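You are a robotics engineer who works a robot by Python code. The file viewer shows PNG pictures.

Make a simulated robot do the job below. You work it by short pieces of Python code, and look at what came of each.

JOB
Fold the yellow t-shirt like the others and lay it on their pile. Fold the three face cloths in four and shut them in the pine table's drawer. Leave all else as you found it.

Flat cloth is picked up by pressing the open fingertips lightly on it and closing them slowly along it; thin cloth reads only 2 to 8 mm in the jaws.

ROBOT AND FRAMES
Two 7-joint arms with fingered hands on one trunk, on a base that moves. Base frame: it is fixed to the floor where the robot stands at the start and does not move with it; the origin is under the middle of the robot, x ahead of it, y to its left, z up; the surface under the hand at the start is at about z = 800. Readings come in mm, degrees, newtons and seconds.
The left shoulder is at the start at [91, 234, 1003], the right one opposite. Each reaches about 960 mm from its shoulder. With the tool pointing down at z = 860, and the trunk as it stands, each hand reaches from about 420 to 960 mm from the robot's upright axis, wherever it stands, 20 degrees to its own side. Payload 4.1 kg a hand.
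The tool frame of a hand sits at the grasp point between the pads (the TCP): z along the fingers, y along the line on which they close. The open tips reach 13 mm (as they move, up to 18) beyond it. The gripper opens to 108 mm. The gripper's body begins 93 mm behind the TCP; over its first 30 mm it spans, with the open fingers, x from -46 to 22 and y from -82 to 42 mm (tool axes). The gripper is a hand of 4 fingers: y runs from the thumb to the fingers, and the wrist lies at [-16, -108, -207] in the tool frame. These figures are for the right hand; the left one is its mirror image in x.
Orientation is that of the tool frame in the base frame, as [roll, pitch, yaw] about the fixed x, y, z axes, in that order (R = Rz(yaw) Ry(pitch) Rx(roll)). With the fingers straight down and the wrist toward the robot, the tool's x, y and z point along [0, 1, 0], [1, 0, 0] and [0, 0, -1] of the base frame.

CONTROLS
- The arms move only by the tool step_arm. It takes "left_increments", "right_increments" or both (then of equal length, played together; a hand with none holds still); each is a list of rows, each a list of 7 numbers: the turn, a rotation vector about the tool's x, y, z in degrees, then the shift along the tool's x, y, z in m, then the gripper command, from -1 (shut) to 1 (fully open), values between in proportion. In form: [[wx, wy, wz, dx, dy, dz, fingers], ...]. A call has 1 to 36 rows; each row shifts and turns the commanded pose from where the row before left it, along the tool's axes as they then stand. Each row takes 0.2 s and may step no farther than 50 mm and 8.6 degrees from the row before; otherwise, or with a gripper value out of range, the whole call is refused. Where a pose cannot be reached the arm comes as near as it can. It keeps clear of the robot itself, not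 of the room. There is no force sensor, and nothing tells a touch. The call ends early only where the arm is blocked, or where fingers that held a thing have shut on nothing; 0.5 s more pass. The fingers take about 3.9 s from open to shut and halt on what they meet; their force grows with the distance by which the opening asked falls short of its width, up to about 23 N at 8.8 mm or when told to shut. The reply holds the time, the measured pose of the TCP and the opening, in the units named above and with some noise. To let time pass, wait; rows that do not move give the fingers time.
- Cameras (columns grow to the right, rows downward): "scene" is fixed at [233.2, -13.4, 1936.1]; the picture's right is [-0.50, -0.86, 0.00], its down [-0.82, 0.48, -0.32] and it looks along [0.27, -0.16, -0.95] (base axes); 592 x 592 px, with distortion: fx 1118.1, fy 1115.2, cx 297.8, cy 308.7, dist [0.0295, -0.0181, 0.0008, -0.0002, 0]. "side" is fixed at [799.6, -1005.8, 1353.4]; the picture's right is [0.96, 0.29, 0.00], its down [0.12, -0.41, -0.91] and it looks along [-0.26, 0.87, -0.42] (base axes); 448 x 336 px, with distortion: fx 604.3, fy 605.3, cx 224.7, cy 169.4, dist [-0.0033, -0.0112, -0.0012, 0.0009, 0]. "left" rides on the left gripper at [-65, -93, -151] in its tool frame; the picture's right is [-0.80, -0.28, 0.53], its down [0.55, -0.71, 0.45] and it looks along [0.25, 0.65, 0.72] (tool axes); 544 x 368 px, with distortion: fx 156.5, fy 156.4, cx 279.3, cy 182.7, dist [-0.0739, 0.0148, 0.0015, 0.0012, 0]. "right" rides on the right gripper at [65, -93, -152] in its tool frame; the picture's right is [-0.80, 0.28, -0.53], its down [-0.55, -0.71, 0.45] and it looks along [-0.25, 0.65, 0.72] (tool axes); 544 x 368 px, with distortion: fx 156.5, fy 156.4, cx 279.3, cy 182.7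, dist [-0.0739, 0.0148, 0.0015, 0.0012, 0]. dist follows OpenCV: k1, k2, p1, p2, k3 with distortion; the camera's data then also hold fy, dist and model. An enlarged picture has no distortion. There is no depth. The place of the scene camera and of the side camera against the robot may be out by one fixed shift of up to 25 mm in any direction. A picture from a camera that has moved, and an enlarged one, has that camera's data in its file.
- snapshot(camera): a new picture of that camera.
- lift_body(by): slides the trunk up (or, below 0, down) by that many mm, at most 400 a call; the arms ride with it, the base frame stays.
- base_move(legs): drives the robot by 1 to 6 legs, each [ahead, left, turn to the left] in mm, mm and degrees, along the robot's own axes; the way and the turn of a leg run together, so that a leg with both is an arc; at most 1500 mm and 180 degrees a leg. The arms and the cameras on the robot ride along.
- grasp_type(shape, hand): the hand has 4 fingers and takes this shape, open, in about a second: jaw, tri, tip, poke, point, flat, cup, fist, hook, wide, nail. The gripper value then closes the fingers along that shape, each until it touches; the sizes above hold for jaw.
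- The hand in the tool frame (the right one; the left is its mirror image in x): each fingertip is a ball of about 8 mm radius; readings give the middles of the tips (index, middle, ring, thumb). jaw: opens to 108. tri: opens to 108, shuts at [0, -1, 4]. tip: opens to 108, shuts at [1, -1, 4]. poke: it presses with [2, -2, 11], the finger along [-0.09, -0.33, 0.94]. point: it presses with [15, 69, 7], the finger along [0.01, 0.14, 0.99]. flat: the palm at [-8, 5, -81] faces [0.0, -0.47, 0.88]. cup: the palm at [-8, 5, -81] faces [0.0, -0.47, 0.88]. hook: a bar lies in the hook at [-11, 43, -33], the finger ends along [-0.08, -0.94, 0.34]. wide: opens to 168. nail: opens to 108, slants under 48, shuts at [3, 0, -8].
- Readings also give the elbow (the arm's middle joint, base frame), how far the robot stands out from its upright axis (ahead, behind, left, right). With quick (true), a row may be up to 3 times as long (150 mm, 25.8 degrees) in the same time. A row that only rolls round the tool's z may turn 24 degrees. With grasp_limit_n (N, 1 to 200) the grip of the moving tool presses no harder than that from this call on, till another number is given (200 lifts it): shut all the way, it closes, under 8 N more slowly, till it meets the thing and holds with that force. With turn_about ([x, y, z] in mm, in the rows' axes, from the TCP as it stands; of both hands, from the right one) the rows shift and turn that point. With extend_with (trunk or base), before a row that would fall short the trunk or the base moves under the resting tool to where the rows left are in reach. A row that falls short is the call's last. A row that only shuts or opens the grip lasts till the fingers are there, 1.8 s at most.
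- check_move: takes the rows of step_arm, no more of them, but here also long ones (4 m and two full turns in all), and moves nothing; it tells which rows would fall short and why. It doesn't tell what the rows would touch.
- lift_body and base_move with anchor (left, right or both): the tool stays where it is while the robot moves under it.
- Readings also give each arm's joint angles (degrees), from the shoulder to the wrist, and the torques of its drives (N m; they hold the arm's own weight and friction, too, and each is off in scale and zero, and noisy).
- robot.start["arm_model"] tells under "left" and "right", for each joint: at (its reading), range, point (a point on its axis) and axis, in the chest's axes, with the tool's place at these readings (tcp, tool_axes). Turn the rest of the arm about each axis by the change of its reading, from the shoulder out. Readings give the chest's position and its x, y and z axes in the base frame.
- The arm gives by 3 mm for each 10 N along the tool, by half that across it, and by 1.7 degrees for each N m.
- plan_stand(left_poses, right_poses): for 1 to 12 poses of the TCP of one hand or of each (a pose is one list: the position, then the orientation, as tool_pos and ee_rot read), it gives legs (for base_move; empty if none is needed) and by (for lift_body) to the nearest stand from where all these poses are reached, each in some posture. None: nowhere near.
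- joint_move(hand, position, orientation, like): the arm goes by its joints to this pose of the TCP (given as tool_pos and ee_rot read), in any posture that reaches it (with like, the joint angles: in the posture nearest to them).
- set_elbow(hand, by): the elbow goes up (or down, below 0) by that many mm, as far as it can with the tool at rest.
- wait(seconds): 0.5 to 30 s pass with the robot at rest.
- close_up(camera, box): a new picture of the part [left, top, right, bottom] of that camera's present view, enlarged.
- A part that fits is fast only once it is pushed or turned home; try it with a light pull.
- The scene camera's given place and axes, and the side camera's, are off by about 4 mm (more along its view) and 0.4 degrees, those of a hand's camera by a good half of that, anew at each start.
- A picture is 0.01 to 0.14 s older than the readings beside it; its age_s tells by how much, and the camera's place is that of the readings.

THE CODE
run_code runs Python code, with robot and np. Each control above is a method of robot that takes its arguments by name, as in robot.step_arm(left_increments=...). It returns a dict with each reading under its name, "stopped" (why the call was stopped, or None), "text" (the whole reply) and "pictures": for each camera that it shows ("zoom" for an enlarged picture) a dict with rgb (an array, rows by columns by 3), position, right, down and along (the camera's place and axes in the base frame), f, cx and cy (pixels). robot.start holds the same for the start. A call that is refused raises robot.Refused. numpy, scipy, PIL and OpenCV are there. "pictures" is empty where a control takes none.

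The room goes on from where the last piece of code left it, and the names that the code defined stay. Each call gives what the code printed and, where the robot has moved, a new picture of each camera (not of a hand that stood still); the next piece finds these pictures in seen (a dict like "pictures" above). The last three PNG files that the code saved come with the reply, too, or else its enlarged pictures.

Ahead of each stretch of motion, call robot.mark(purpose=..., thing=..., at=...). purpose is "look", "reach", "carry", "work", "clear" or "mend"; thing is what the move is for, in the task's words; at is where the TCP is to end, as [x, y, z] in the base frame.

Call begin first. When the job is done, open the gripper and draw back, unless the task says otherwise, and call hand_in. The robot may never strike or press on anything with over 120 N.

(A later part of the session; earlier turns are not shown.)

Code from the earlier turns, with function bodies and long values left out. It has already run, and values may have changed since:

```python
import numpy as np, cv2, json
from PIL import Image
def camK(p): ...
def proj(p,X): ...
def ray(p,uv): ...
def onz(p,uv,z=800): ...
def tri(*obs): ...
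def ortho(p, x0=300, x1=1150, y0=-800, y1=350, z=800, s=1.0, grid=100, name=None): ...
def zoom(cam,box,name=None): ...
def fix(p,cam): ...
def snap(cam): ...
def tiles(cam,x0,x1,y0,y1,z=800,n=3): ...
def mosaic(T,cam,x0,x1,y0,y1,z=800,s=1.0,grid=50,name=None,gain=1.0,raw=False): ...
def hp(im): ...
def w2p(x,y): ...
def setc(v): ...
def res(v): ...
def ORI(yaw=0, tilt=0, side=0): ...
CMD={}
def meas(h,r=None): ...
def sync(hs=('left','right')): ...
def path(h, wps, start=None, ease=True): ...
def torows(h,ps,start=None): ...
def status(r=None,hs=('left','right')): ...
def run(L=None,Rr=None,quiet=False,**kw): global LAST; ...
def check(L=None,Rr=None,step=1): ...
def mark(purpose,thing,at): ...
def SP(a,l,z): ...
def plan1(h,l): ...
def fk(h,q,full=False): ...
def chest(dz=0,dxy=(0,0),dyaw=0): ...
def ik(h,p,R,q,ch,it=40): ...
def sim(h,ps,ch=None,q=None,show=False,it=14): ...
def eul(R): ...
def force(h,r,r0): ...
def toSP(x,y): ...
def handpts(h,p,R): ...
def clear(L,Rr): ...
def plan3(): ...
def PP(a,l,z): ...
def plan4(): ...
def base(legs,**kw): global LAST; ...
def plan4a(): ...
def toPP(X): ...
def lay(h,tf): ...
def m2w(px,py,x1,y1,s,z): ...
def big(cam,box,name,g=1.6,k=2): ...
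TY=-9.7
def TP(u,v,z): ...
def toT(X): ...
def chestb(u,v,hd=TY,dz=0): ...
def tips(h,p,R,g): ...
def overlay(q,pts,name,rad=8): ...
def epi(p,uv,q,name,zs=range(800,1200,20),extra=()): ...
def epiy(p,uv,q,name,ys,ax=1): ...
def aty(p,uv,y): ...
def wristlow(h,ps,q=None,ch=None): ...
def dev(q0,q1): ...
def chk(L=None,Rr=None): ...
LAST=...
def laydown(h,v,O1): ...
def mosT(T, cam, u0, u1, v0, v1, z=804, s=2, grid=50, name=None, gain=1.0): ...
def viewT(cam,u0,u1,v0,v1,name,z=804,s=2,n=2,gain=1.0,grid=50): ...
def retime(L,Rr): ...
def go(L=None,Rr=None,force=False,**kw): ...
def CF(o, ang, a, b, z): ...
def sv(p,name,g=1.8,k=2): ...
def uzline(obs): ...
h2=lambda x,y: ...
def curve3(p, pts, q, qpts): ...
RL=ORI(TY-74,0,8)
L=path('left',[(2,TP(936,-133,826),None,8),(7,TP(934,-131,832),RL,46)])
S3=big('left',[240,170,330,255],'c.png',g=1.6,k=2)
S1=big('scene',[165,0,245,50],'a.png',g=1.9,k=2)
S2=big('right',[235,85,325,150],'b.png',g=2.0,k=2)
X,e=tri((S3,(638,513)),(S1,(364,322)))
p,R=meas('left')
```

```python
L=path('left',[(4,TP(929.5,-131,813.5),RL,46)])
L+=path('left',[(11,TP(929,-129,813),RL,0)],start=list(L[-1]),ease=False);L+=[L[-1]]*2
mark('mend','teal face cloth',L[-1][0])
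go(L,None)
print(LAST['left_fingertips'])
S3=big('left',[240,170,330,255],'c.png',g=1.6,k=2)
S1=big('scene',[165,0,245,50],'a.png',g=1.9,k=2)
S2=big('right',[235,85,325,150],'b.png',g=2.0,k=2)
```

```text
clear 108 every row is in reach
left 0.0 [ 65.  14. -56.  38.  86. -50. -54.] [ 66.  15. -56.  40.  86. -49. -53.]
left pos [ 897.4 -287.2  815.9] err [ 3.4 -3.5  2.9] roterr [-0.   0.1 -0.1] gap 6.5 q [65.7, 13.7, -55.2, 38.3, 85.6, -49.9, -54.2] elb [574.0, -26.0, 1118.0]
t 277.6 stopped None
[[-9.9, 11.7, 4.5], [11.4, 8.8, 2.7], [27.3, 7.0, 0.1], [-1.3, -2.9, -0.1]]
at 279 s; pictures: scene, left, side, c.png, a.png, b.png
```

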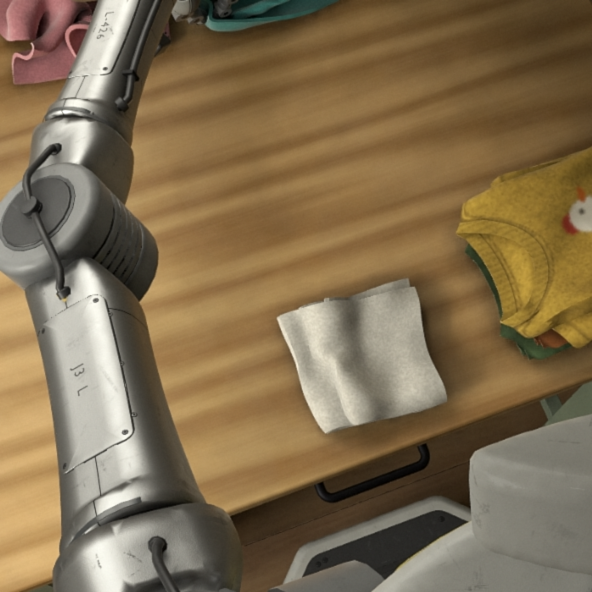

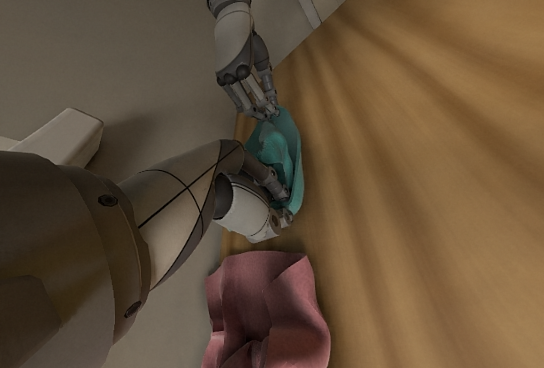

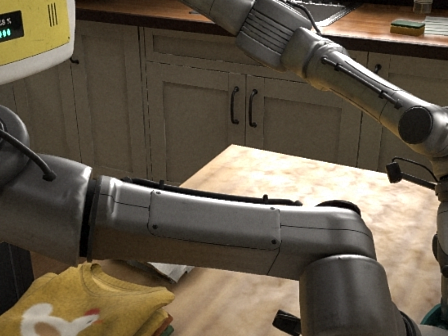

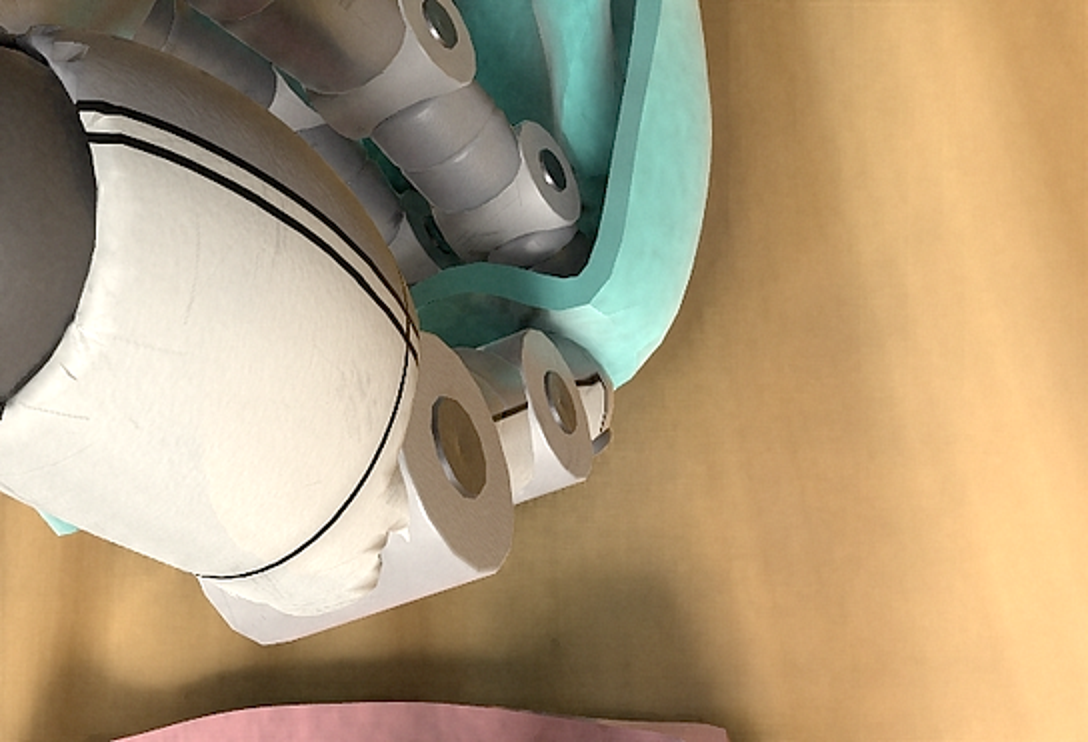

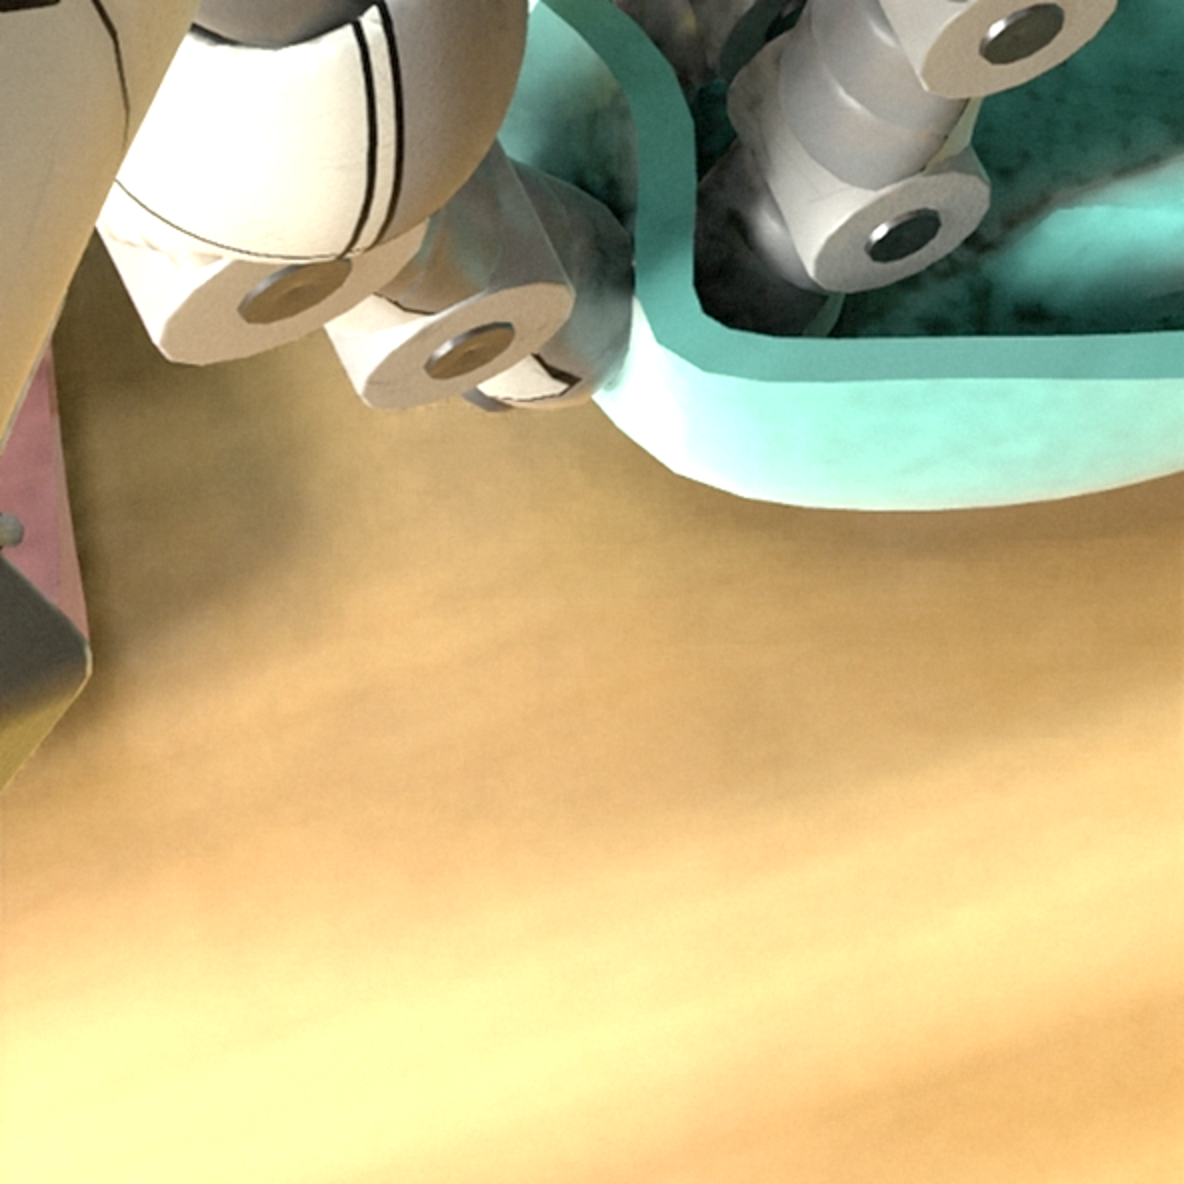

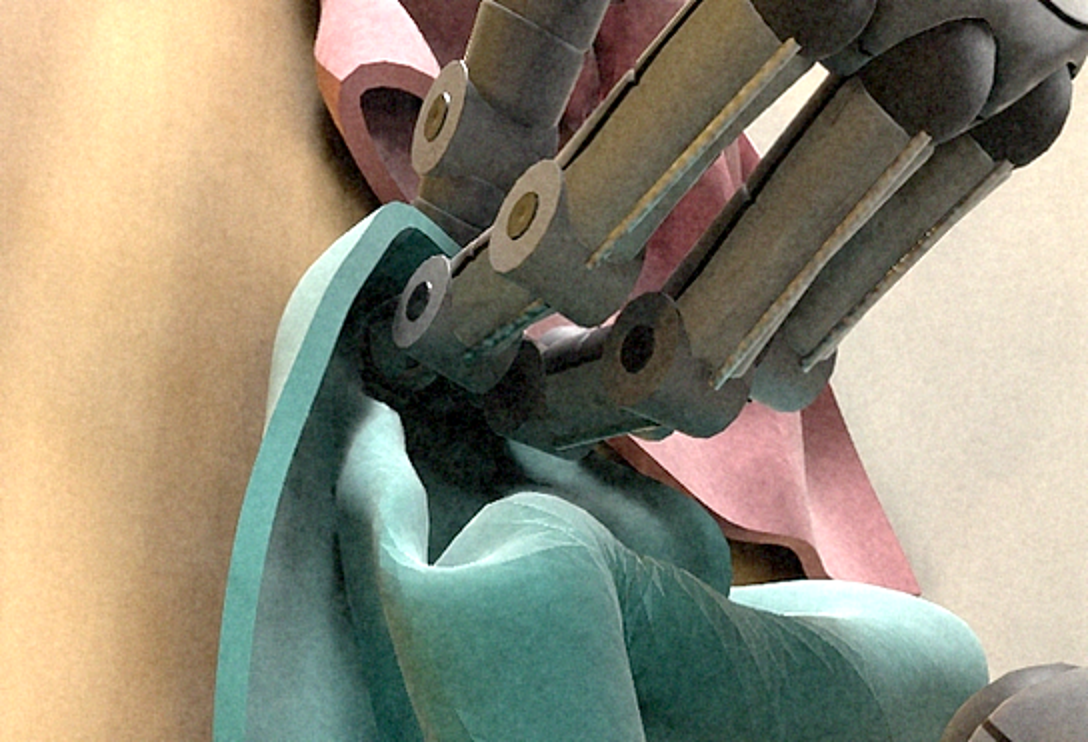

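```python
def pair(wps,vc=None):
    # wps: rows,u,vc,z,sep,heading,tilt,side ; mirrored hands
    L=path('left',[(n,TP(u,vc+sp/2,z),ORI(TY-hd,tl,-sd),0) for n,u,vc,z,sp,hd,tl,sd in wps])
    Rr=path('right',[(n,TP(u,vc-sp/2,z),ORI(TY+hd,tl,sd),0) for n,u,vc,z,sp,hd,tl,sd in wps])
    return L,Rr
L,Rr=pair([(4,900,-232,865,204,58,0,-5),(5,830,-205,975,206,38,-5,8),(6,740,-140,1105,210,28,-5,15)])
print(chk(L,Rr),clear(L,Rr));print(sim('left',L,show=3));print(sim('right',Rr,show=3))
```

```text
every row is in reach (102, 3, (np.int64(2), np.int64(2)))
0 [ 891. -283.  818.] [ 64.  16. -56.  43.  83. -49. -49.] 0.0 0.0 elb [ 576.  -11. 1111.] wr [ 865. -178. 1025.]
3 [ 865. -280.  865.] [ 61.  26. -61.  69.  66. -49.  -9.] 0.0 0.0 elb [ 578.   58. 1108.] wr [ 822. -180. 1073.]
6 [ 828. -261.  928.] [ 60.  32. -57.  84.  62. -60.  15.] 0.0 0.0 elb [ 579.  103. 1123.] wr [ 795. -163. 1139.]
9 [ 786. -228. 1000.] [ 60.  41. -52. 100.  64. -69.  32.] 0.0 0.0 elb [ 574.  155. 1145.] wr [ 759. -127. 1210.]
12 [ 738. -176. 1081.] [ 59.  52. -44. 115.  71. -75.  45.] 0.0 0.0 elb [ 556.  221. 1180.] wr [ 709.  -68. 1287.]
14 [ 724. -159. 1105.] [ 59.  55. -42. 119.  74. -76.  48.] 0.0 0.0 elb [ 548.  240. 1194.] wr [ 694.  -49. 1309.]
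(np.float64(0.0), array([ 59.,  16., -61.,  43.,  62., -76., -49.]), array([ 64.,  55., -42., 119.,  83., -48.,  48.]), np.float64(14.0))
0 [ 856. -493.  823.] [ 58.  36. -61.  59.  94. -40. -52.] 0.0 0.0 elb [ 440. -623. 1118.] wr [ 767. -587. 1018.]
3 [ 831. -481.  865.] [ 62.  42. -68.  73.  84. -43. -22.] 0.0 0.0 elb [ 435. -650. 1152.] wr [ 757. -560. 1073.]
6 [ 794. -461.  928.] [ 64.  48. -68.  87.  78. -49.   6.] 0.0 0.0 elb [ 419. -681. 1184.] wr [ 730. -542. 1138.]
9 [ 751. -431. 1000.] [ 67.  54. -66. 101.  76. -55.  29.] 0.0 0.0 elb [ 404. -704. 1218.] wr [ 692. -516. 1210.]
12 [ 703. -382. 1081.] [ 71.  58. -62. 115.  75. -61.  49.] 0.0 0.0 elb [ 396. -715. 1252.] wr [ 639. -475. 1287.]
14 [ 688. -366. 1105.] [ 73.  58. -61. 119.  76. -63.  55.] 0.0 0.0 elb [ 397. -715. 1264.] wr [ 624. -460. 1309.]
(np.float64(0.0), array([ 58.,  36., -68.,  59.,  75., -63., -52.]), array([ 73.,  58., -61., 119.,  94., -40.,  55.]), np.float64(11.0))
at 280 s; pictures: scene, side
```

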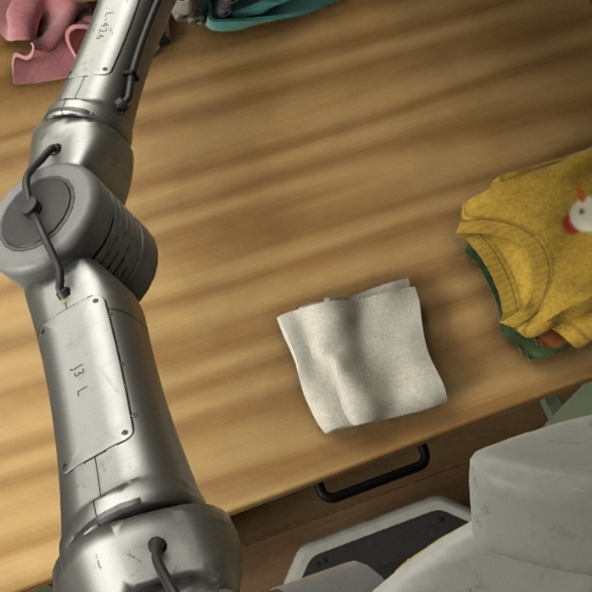

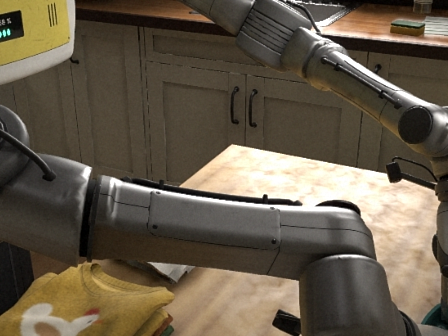

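```python
L,Rr=pair([(4,900,-234,865,204,58,0,-5),(6,830,-222,975,206,38,-5,8),(7,740,-150,1105,210,28,-5,15)])
mark('carry','teal face cloth',L[-1][0])
go(L,Rr)
print(LAST['left_fingertips'],LAST['right_fingertips'])
```

```text
clear 102 every row is in reach
left 0.0 [ 58.  16. -61.  43.  62. -78. -48.] [ 64.  53. -41. 119.  83. -48.  48.]
right 0.0 [ 58.  36. -69.  59.  77. -62. -51.] [ 73.  60. -62. 119.  94. -40.  54.]
left pos [ 722.3 -170.5 1105.7] err [ 0.5 -1.5  0.7] roterr [0.2 0.2 0.1] gap 0.1 q [60.9, 55.1, -44.2, 119.3, 73.7, -75.3, 49.8] elb [551.0, 235.0, 1202.0]
right pos [ 686.1 -376.9 1104.1] err [-0.4 -0.9 -0.9] roterr [ 0.2 -0.   0.2] gap 5.4 q [73.7, 61.0, -62.8, 119.6, 77.0, -61.0, 54.2] elb [385.0, -723.0, 1276.0]
t 284.3 stopped None
[[-10.8, 9.6, 5.8], [10.7, 7.8, 4.0], [27.0, 3.1, -0.1], [-2.0, -2.3, 1.1]] [[8.4, 10.5, 4.2], [-9.6, 9.9, 4.6], [-26.9, 5.0, -0.7], [2.2, -3.9, 0.7]]
at 284 s; pictures: scene, right, left, side
```

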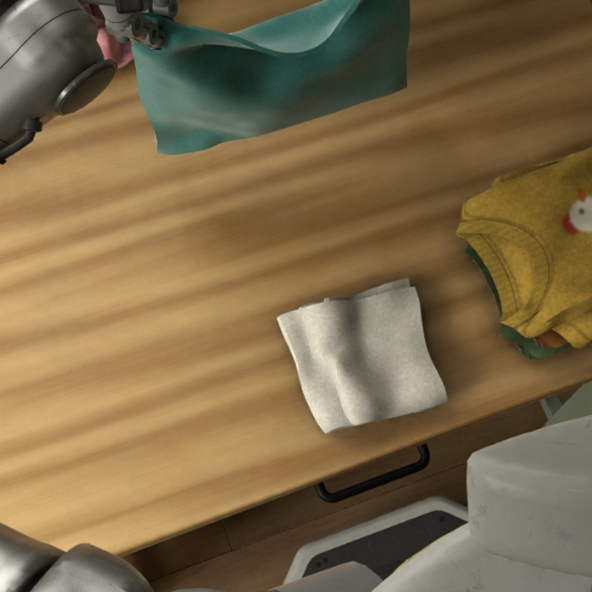

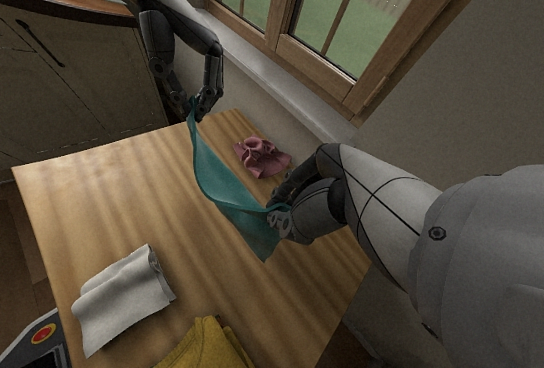

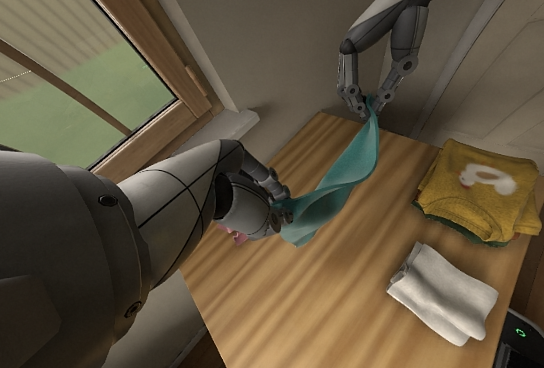

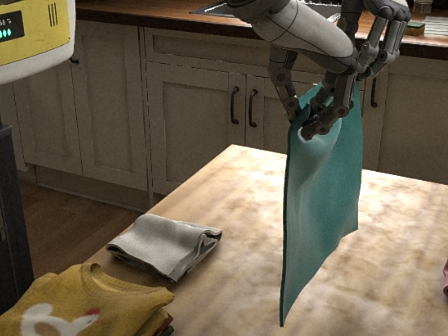

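```python
sc=fix(snap('scene'),'scene');sd=fix(snap('side'),'side')
X1,e=tri((sc,(158,153)),(sd,(357,230)));print(toT(X1),e)
X2,e=tri((sc,(407,87)),(sd,(282,326)));print(toT(X2),e,np.linalg.norm(X1-X2))
S1=big('left',[320,70,420,170],'a.png',g=1.6,k=2)
S2=big('right',[160,70,260,170],'b.png',g=1.9,k=2)
S3=big('side',[260,50,400,190],'c.png',g=1.4,k=2)
```

```text
[767.  -29.2 846.3] [0.1, 0.1]
[ 745.7 -304.5  851.8] [1.6, 1.6] 276.2061729940155
at 285 s; pictures: a.png, b.png, c.png
```

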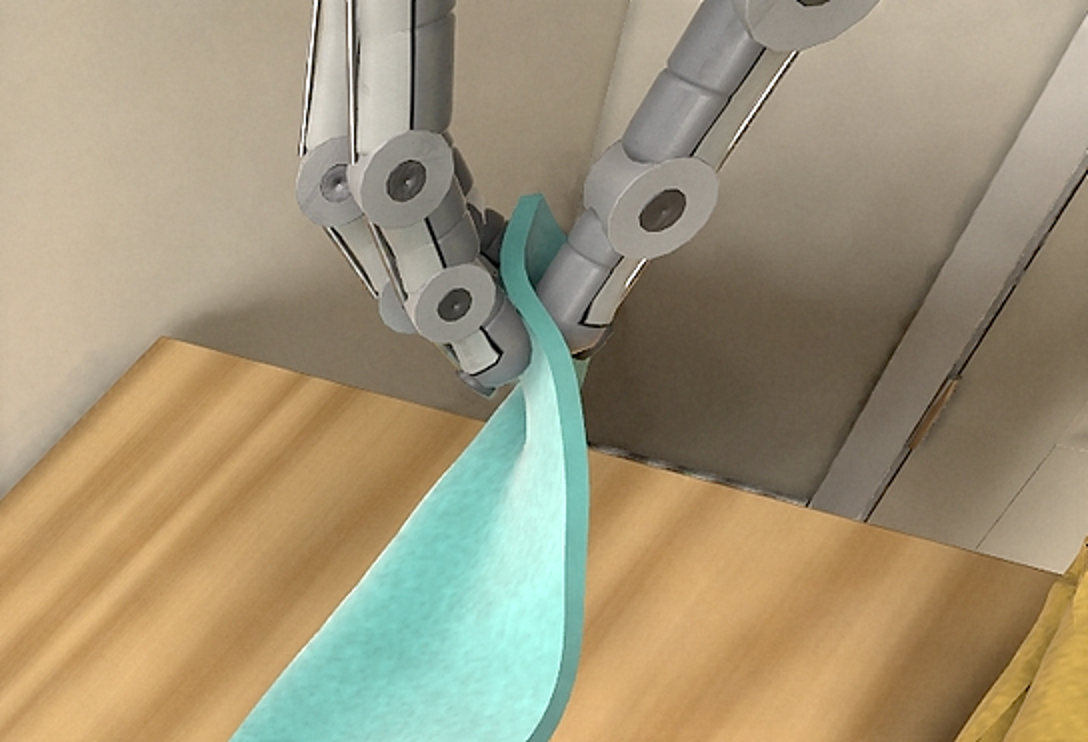

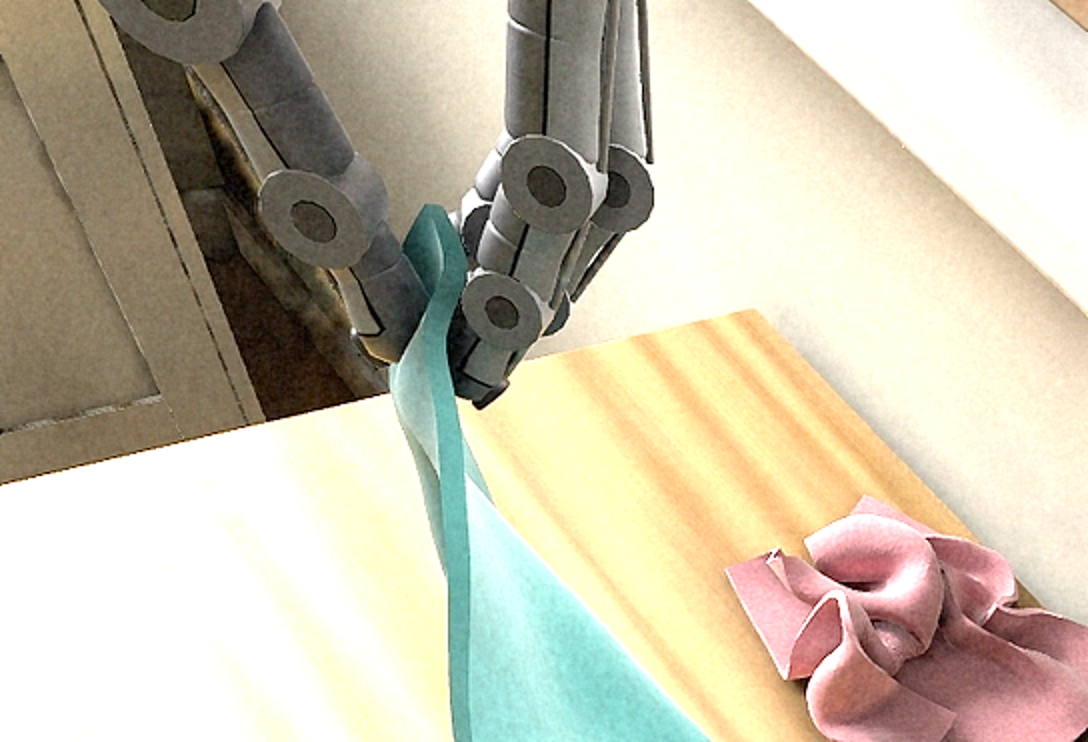

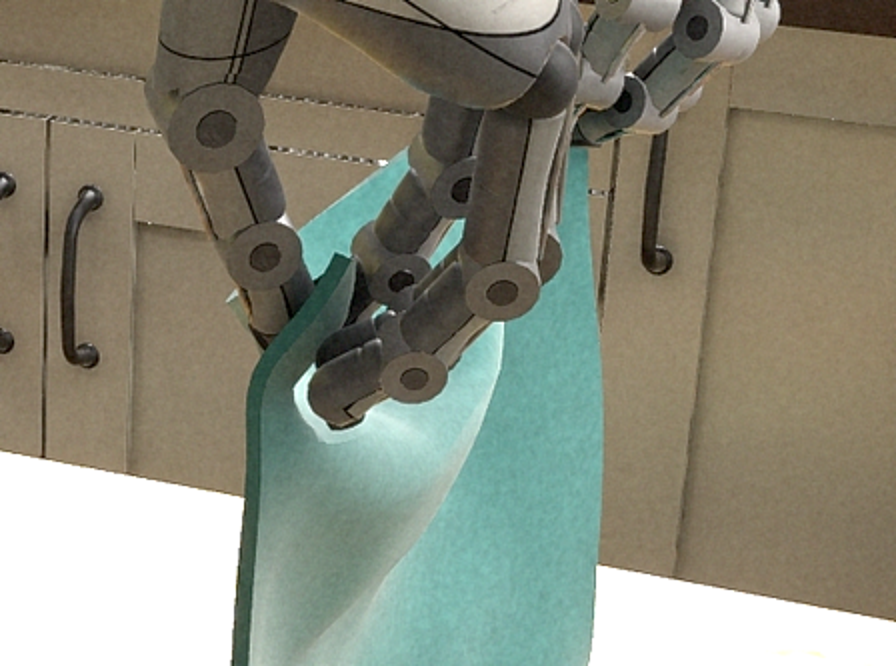

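```python
ch=chestb(-25,135)
off=TP(-150,289,0)
sL=[CMD['left'][0]+off,CMD['left'][1],0];sR=[CMD['right'][0]+off,CMD['right'][1],0]
W=[(3,575,160,1068,210,28,-3,15),(4,505,167,1015,210,28,0,15),(4,440,167,960,211,28,0,14),(3,408,167,908,212,28,0,12),(4,460,167,890,212,25,-12,10),(5,525,167,833,214,22,-25,8)]
L=path('left',[(n,TP(u,vc+sp/2,z),ORI(TY-hd,tl,-sd),0) for n,u,vc,z,sp,hd,tl,sd in W],start=sL)
Rr=path('right',[(n,TP(u,vc-sp/2,z),ORI(TY+hd,tl,sd),0) for n,u,vc,z,sp,hd,tl,sd in W],start=sR)
print(toT(sL[0]),toT(sR[0]),clear(L,Rr));print(sim('left',L,ch=ch,show=4));print(sim('right',Rr,ch=ch,show=4))
Image.fromarray(robot.start['pictures']['side']['rgb']).resize((896,672)).save('a.png')
pr=fix(snap('right'),'right')
print(toT(onz(fix(snap('side'),'side'),(200,197),0)[0]))
print(LAST['stands out'])
```

```text
[ 590.  244. 1105.] [ 590.   34. 1105.] (106, 22, (np.int64(7), np.int64(7)))
0 [ 621.  146. 1098.] [ 60.  55. -45. 119.  73. -74.  49.] 0.0 0.0 elb [ 448.  551. 1196.] wr [ 591.  257. 1302.]
4 [ 583.  175. 1042.] [ 48.  60. -45. 129.  63. -67.  51.] 0.0 0.0 elb [ 405.  597. 1162.] wr [ 543.  293. 1240.]
8 [510. 189. 988.] [ 36.  62. -47. 140.  48. -65.  57.] 0.0 0.0 elb [ 356.  628. 1124.] wr [ 465.  309. 1185.]
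12 [454. 199. 921.] [ 24.  60. -53. 142.  31. -64.  58.] 18.5 2.2 elb [ 307.  638. 1076.] wr [ 416.  317. 1112.]
16 [484. 194. 895.] [ 33.  56. -57. 136.  39. -71.  58.] 0.0 0.0 elb [ 349.  607. 1078.] wr [ 453.  283. 1110.]
20 [547. 184. 850.] [ 43.  48. -61. 117.  54. -75.  53.] 0.0 0.0 elb [ 405.  548. 1084.] wr [ 551.  237. 1078.]
22 [564. 182. 833.] [ 46.  46. -63. 110.  56. -75.  51.] 0.0 0.0 elb [ 417.  529. 1084.] wr [ 577.  226. 1062.]
(np.float64(29.6), array([ 23.,  46., -63., 110.,  28., -75.,  48.]), array([ 60.,  62., -45., 142.,  73., -64.,  58.]), np.float64(6.0))
0 [ 586.  -61. 1098.] [ 73.  61. -63. 120.  75. -61.  55.] 0.0 0.0 elb [ 291. -411. 1271.] wr [ 520. -156. 1302.]
4 [ 547.  -32. 1042.] [ 65.  59. -66. 129.  58. -58.  66.] 0.0 0.0 elb [ 281. -416. 1224.] wr [ 471. -130. 1240.]
8 [474. -18. 988.] [ 54.  59. -70. 139.  39. -61.  75.] 0.0 0.0 elb [ 249. -426. 1172.] wr [ 393. -116. 1185.]
12 [418.  -9. 921.] [ 44.  56. -76. 142.  22. -65.  77.] 3.0 0.3 elb [ 218. -422. 1111.] wr [ 336. -103. 1118.]
16 [448. -15. 895.] [ 50.  53. -77. 134.  34. -67.  76.] 0.0 0.0 elb [ 258. -402. 1124.] wr [ 390.  -88. 1110.]
20 [511. -26. 850.] [ 58.  45. -79. 115.  54. -66.  67.] 0.0 0.0 elb [ 312. -360. 1137.] wr [ 497.  -78. 1078.]
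22 [528. -29. 833.] [ 59.  43. -80. 108.  59. -66.  64.] 0.0 0.0 elb [ 325. -345. 1135.] wr [ 525.  -76. 1062.]
(np.float64(6.7), array([ 42.,  43., -80., 108.,  19., -67.,  55.]), array([ 73.,  61., -63., 142.,  75., -58.,  77.]), np.float64(7.0))
[-285.1 1368.4    0. ]
[690.0, 290.0, 560.0, 560.0]
at 285 s; pictures: a.png
```

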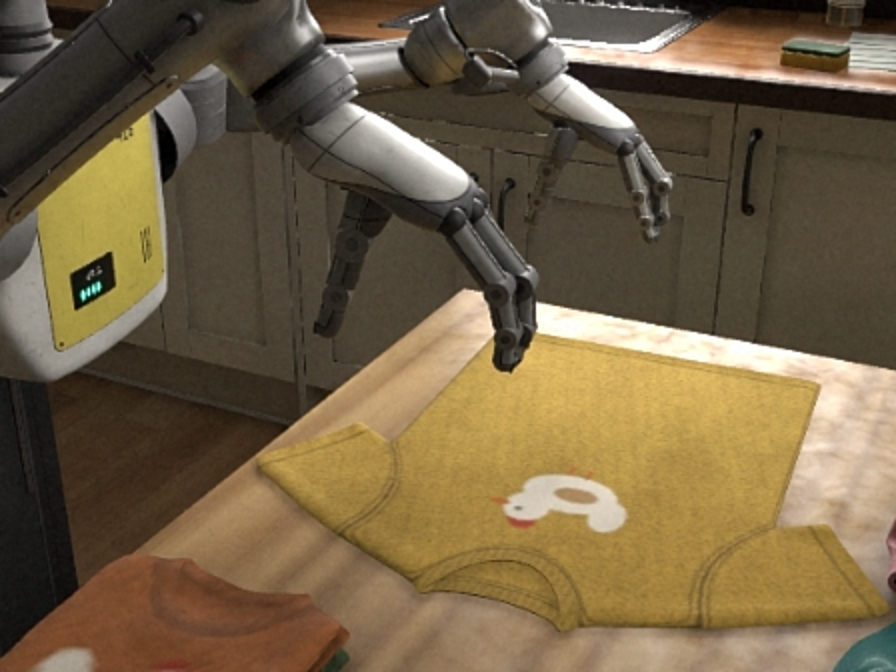

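```python
def baseto(u,v,hd=TY,**kw):
    b=np.array(LAST['robot x, y, heading']);d=TP(u,v,0)[:2]-b[:2];th=np.radians(b[2])
    a=d[0]*np.cos(th)+d[1]*np.sin(th);l=-d[0]*np.sin(th)+d[1]*np.cos(th)
    r=base([[a,l,0 if hd is None or abs(hd-b[2])<1.5 else hd-b[2]]],**kw);print('base T',toT(list(LAST['robot x, y, heading'][:2])+[0]));return r
mark('carry','teal face cloth',TP(567,260,1105))
baseto(-48,148)
print(toT(CMD['left'][0]),toT(CMD['right'][0]))
sc=fix(snap('scene'),'scene');sd=fix(snap('side'),'side')
```

```text
base [  97.5 -172.5  -10.1] -> [-26.3, 150.8, -10.2] None
base T [-51.3 144.2   0. ]
[ 568.4  253.8 1105.4] [ 567.6   44.  1103.9]
at 288 s; pictures: scene, right, left, side
```

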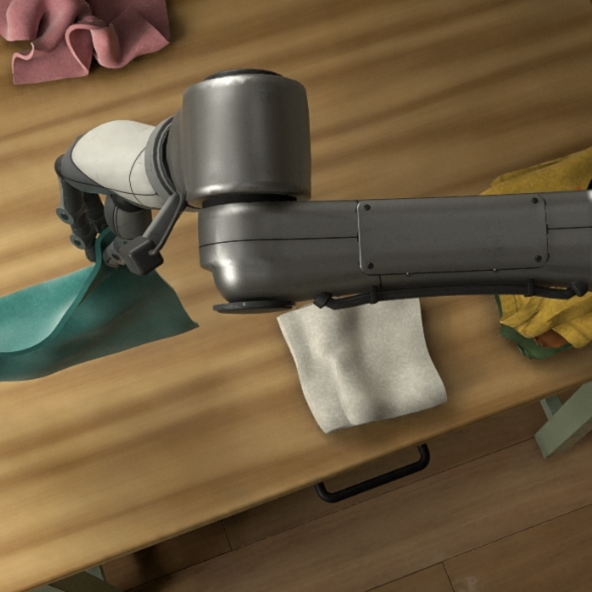

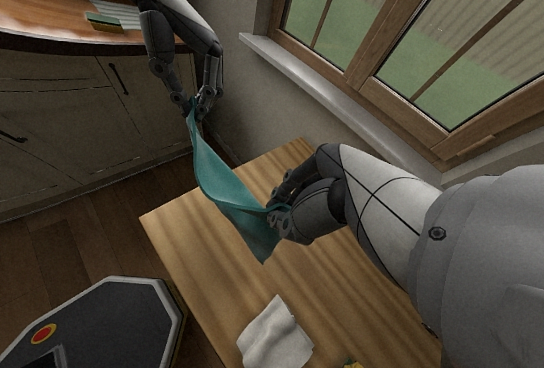

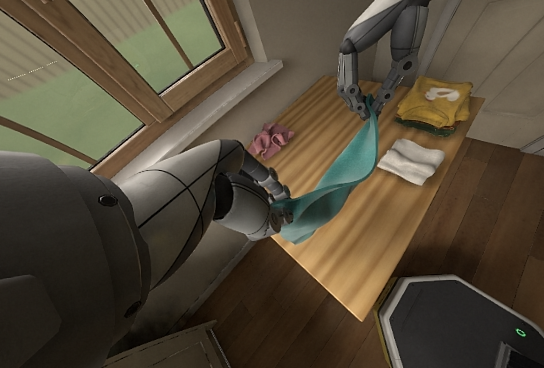

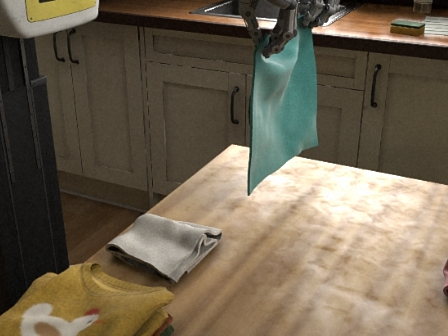

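```python
status()
sc=fix(snap('scene'),'scene');sd=fix(snap('side'),'side');pl=fix(snap('left'),'left');pr=fix(snap('right'),'right')
X2,e=tri((sc,(198,326)),(sd,(249,195)));print('right bottom',toT(X2),e)
X1,e=tri((pl,(296,245)),(sd,(317,146)));print('left bottom',toT(X1),e)
print('table corners',toT(onz(pl,(361,321),800)[0]),toT(onz(pr,(139,216),800)[0]),toT(onz(pr,(300,137),800)[0]),toT(onz(sd,(232,145),800)[0]))
```

```text
left pos [ 603.   154.4 1105.4] err [0. 0. 0.] roterr [0. 0. 0.] gap 0.2 q [60.9, 55.1, -44.2, 119.2, 73.8, -75.3, 49.7] elb [431.0, 560.0, 1202.0]
right pos [ 566.9  -52.3 1103.9] err [0. 0. 0.] roterr [0. 0. 0.] gap 5.4 q [73.7, 61.0, -62.8, 119.4, 77.0, -61.1, 54.1] elb [265.0, -398.0, 1276.0]
t 288.2 stopped None
right bottom [568.2  -5.4 851.5] [0.9, 0.9]
left bottom [600.9 269.1 845.7] [1.2, 1.2]
table corners [391.2 300.6 800. ] [393.7 302.5 800. ] [1075.1  296.6  800. ] [393.  294.5 800. ]
at 290 s; pictures: none, as the robot has not moved
```

```python
W=[(3,572,162,1068,210,28,-3,15,-12),(4,510,167,1015,210,28,0,15,-12),(4,445,167,960,211,28,0,14,-6),(3,412,167,910,212,28,0,12,0)]
def pair2(W):
    L=path('left',[(n,TP(u+sk/2,vc+sp/2,z),ORI(TY-hd,tl,-sd),0) for n,u,vc,z,sp,hd,tl,sd,sk in W])
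    Rr=path('right',[(n,TP(u-sk/2,vc-sp/2,z),ORI(TY+hd,tl,sd),0) for n,u,vc,z,sp,hd,tl,sd,sk in W])
    return L,Rr
L,Rr=pair2(W)
mark('work','teal face cloth',L[-1][0])
go(L,Rr)
T=viewT('scene',370,700,-60,330,'a.png')
S3=big('side',[150,80,330,240],'b.png',g=1.1,k=2)
```

```text
clear 161 every row is in reach
left 0.0 [ 26.  55. -54. 119.  31. -74.  48.] [ 60.  59. -45. 141.  73. -65.  57.]
right 0.0 [ 43.  56. -74. 118.  24. -62.  54.] [ 73.  60. -63. 139.  76. -56.  74.]
left pos [451.8 199.5 909.5] err [-0.3 -0.2 -0.5] roterr [-0.2 -0.1  0. ] gap 0.2 q [25.0, 56.4, -53.0, 140.7, 30.3, -65.7, 56.5] elb [295.0, 634.0, 1059.0]
right pos [416.1  -8.8 910.2] err [-0.3  0.5  0.2] roterr [-0.1 -0.  -0. ] gap 5.4 q [42.5, 56.1, -73.6, 139.0, 23.6, -62.7, 73.2] elb [188.0, -408.0, 1107.0]
t 293.4 stopped None
at 294 s; pictures: scene, right, left, side, a.png, b.png
```

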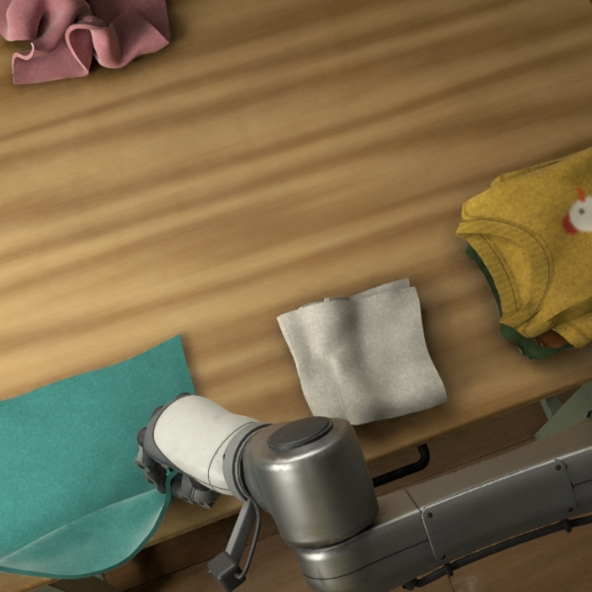

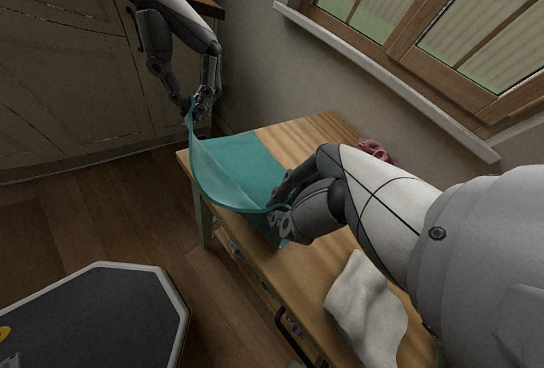

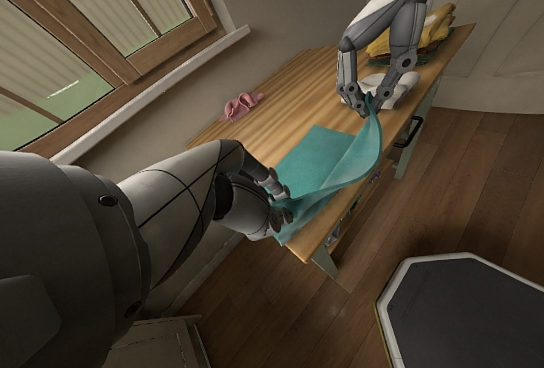

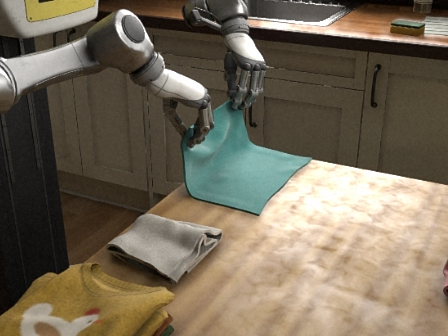

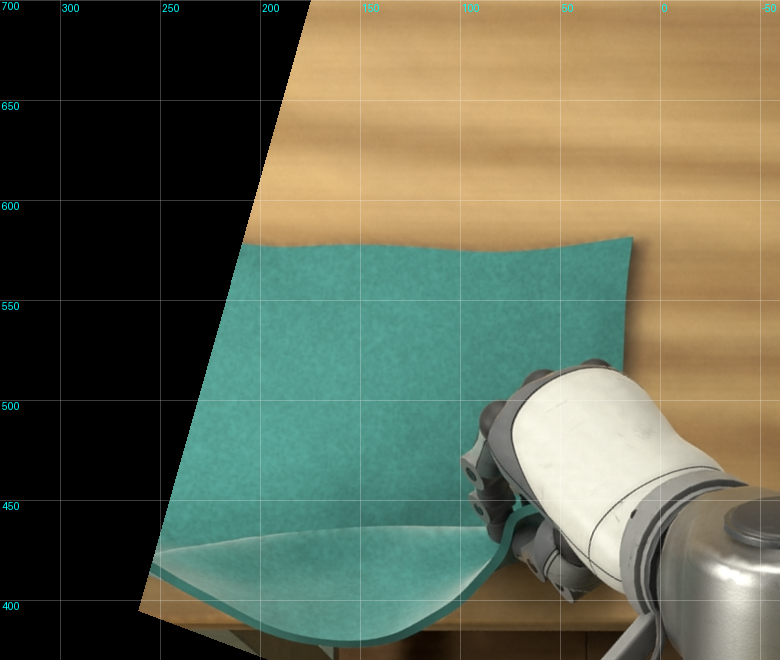

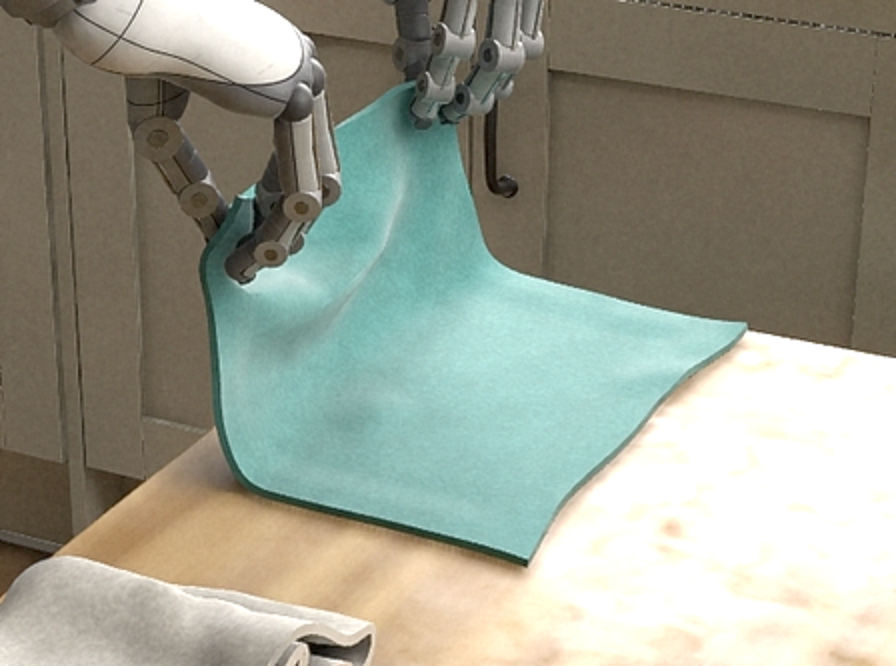

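```python
W=[(3,440,164,905,217,26,-8,10,0),(4,505,160,878,222,22,-20,8,0),(4,546,158,833,226,18,-26,5,0)]
L,Rr=pair2(W)
mark('work','teal face cloth',L[-1][0])
go(L,Rr)
T=viewT('scene',370,700,-60,330,'a.png')
S3=big('side',[170,110,330,240],'b.png',g=1.1,k=2)
S1=big('left',[230,70,450,290],'c.png',g=1.3,k=2)
```

```text
clear 97 every row is in reach
left 0.0 [ 27.  40. -61. 101.  33. -79.  50.] [ 48.  56. -53. 139.  56. -67.  57.]
right 0.0 [ 44.  41. -78. 100.  27. -68.  58.] [ 61.  56. -74. 138.  62. -63.  73.]
left pos [583.2 175.2 832.7] err [-0.7  0.1 -0.3] roterr [-0.1 -0.2 -0.3] gap 0.0 q [48.1, 40.5, -60.7, 102.3, 55.5, -79.0, 50.2] elb [412.0, 505.0, 1077.0]
right pos [545.2 -47.3 833.1] err [-0.6  0.3  0.1] roterr [0.2 0.  0.2] gap 5.5 q [60.4, 41.4, -77.2, 101.3, 61.5, -68.5, 58.8] elb [306.0, -325.0, 1137.0]
t 296.3 stopped None
at 296 s; pictures: scene, right, left, side, a.png, b.png, c.png
```

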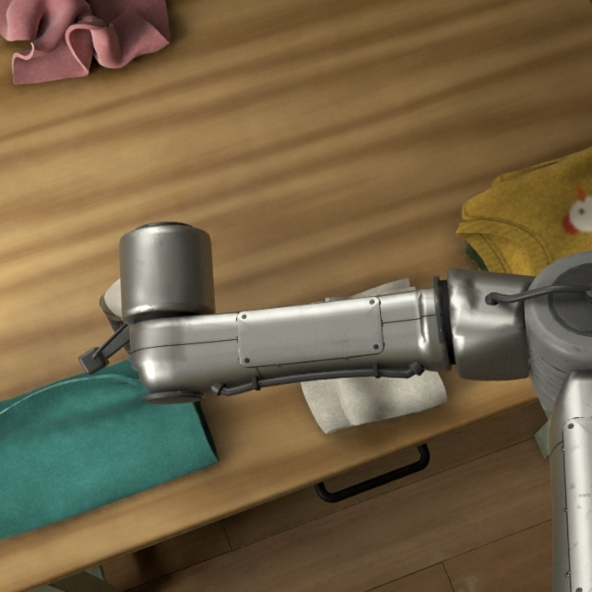

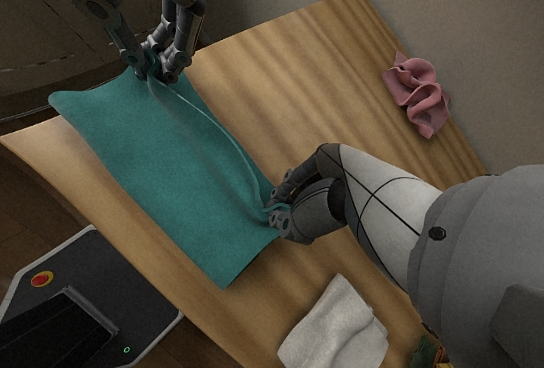

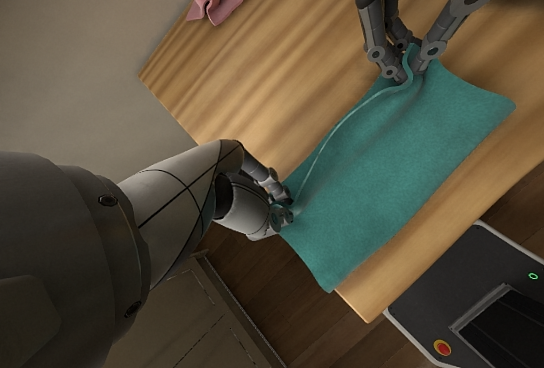

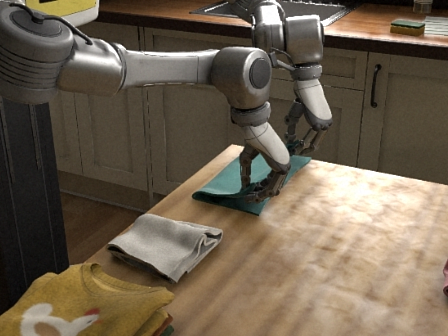

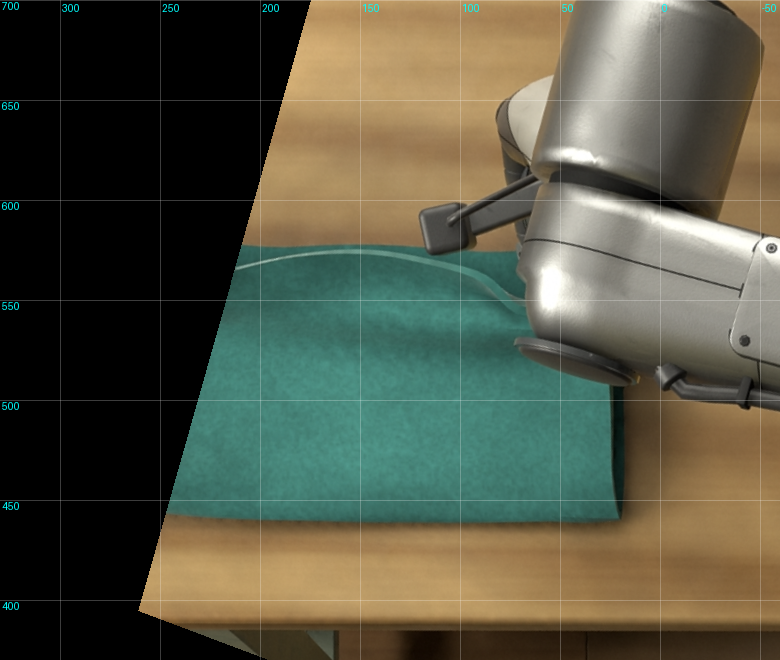

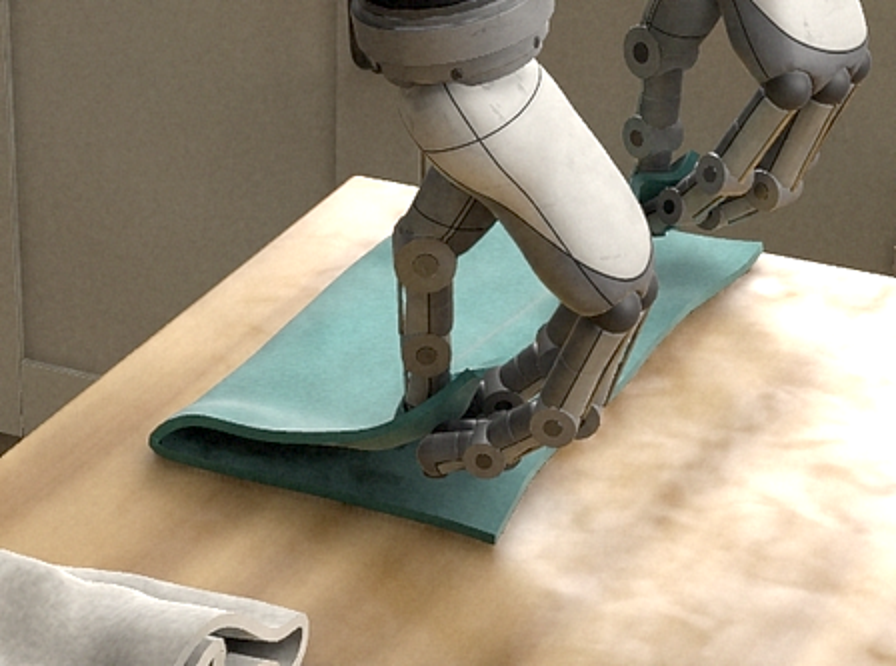

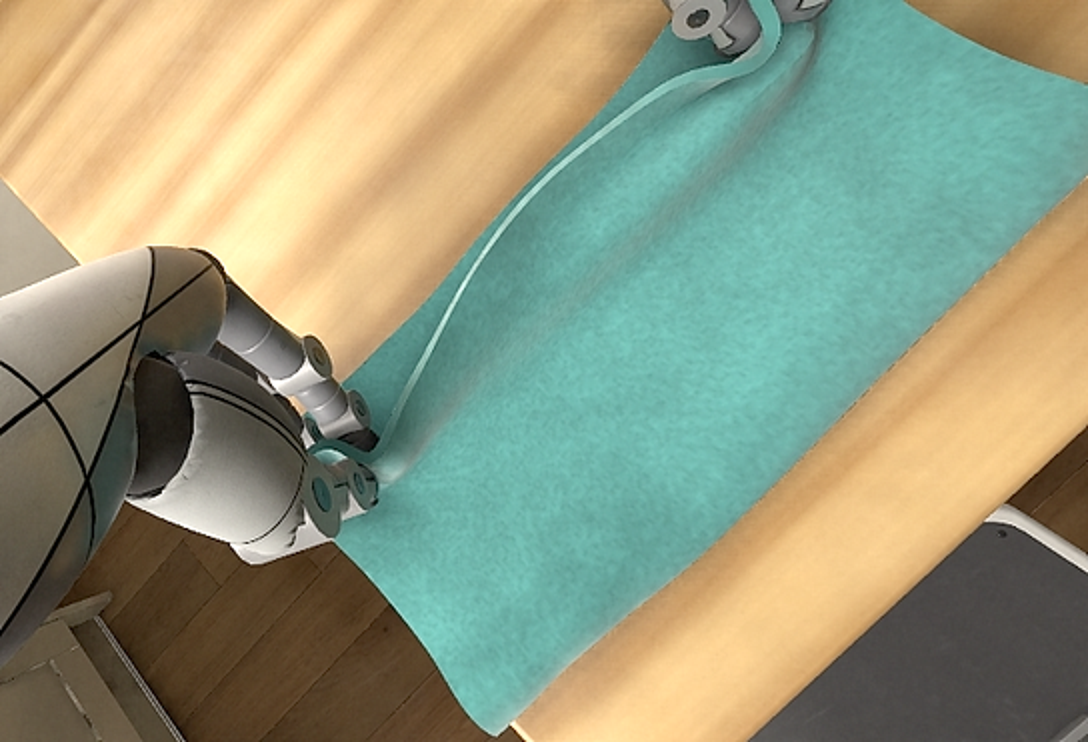

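```python
def pairg(W):
    L=path('left',[(n,TP(u,vc+sp/2,z),ORI(TY-hd,tl,-sd),g) for n,u,vc,z,sp,hd,tl,sd,g in W])
    Rr=path('right',[(n,TP(u,vc-sp/2,z),ORI(TY+hd,tl,sd),g) for n,u,vc,z,sp,hd,tl,sd,g in W])
    return L,Rr
L,Rr=pairg([(2,548,152,832,228,18,-26,5,0),(4,556,152,834,232,18,-25,4,22),(3,578,152,860,240,18,-22,4,38),(5,640,140,930,250,22,-6,4,44)])
mark('clear','teal face cloth',L[-1][0])
go(L,Rr)
T=viewT('scene',370,700,-60,330,'a.png')
S3=big('side',[170,110,330,240],'b.png',g=1.1,k=2)
```

```text
clear 98 every row is in reach
left 0.0 [ 49.  39. -61. 100.  49. -79.  44.] [ 53.  43. -56. 102.  56. -69.  50.]
right 0.0 [ 60.  41. -77.  99.  54. -68.  52.] [ 63.  49. -72. 102.  62. -58.  58.]
left pos [674.9 153.9 929.8] err [-0.6  0.5 -0.2] roterr [-0.  -0.   0.2] gap 41.6 q [52.0, 42.9, -54.8, 102.6, 48.4, -69.7, 44.7] elb [426.0, 511.0, 1109.0]
right pos [632.  -92.7 929.6] err [-1.4  0.3 -0.4] roterr [ 0.1  0.  -0.2] gap 42.7 q [62.6, 49.1, -71.5, 103.2, 53.1, -58.4, 53.0] elb [289.0, -362.0, 1177.0]
t 299.6 stopped None
at 300 s; pictures: scene, right, left, side, a.png, b.png
```

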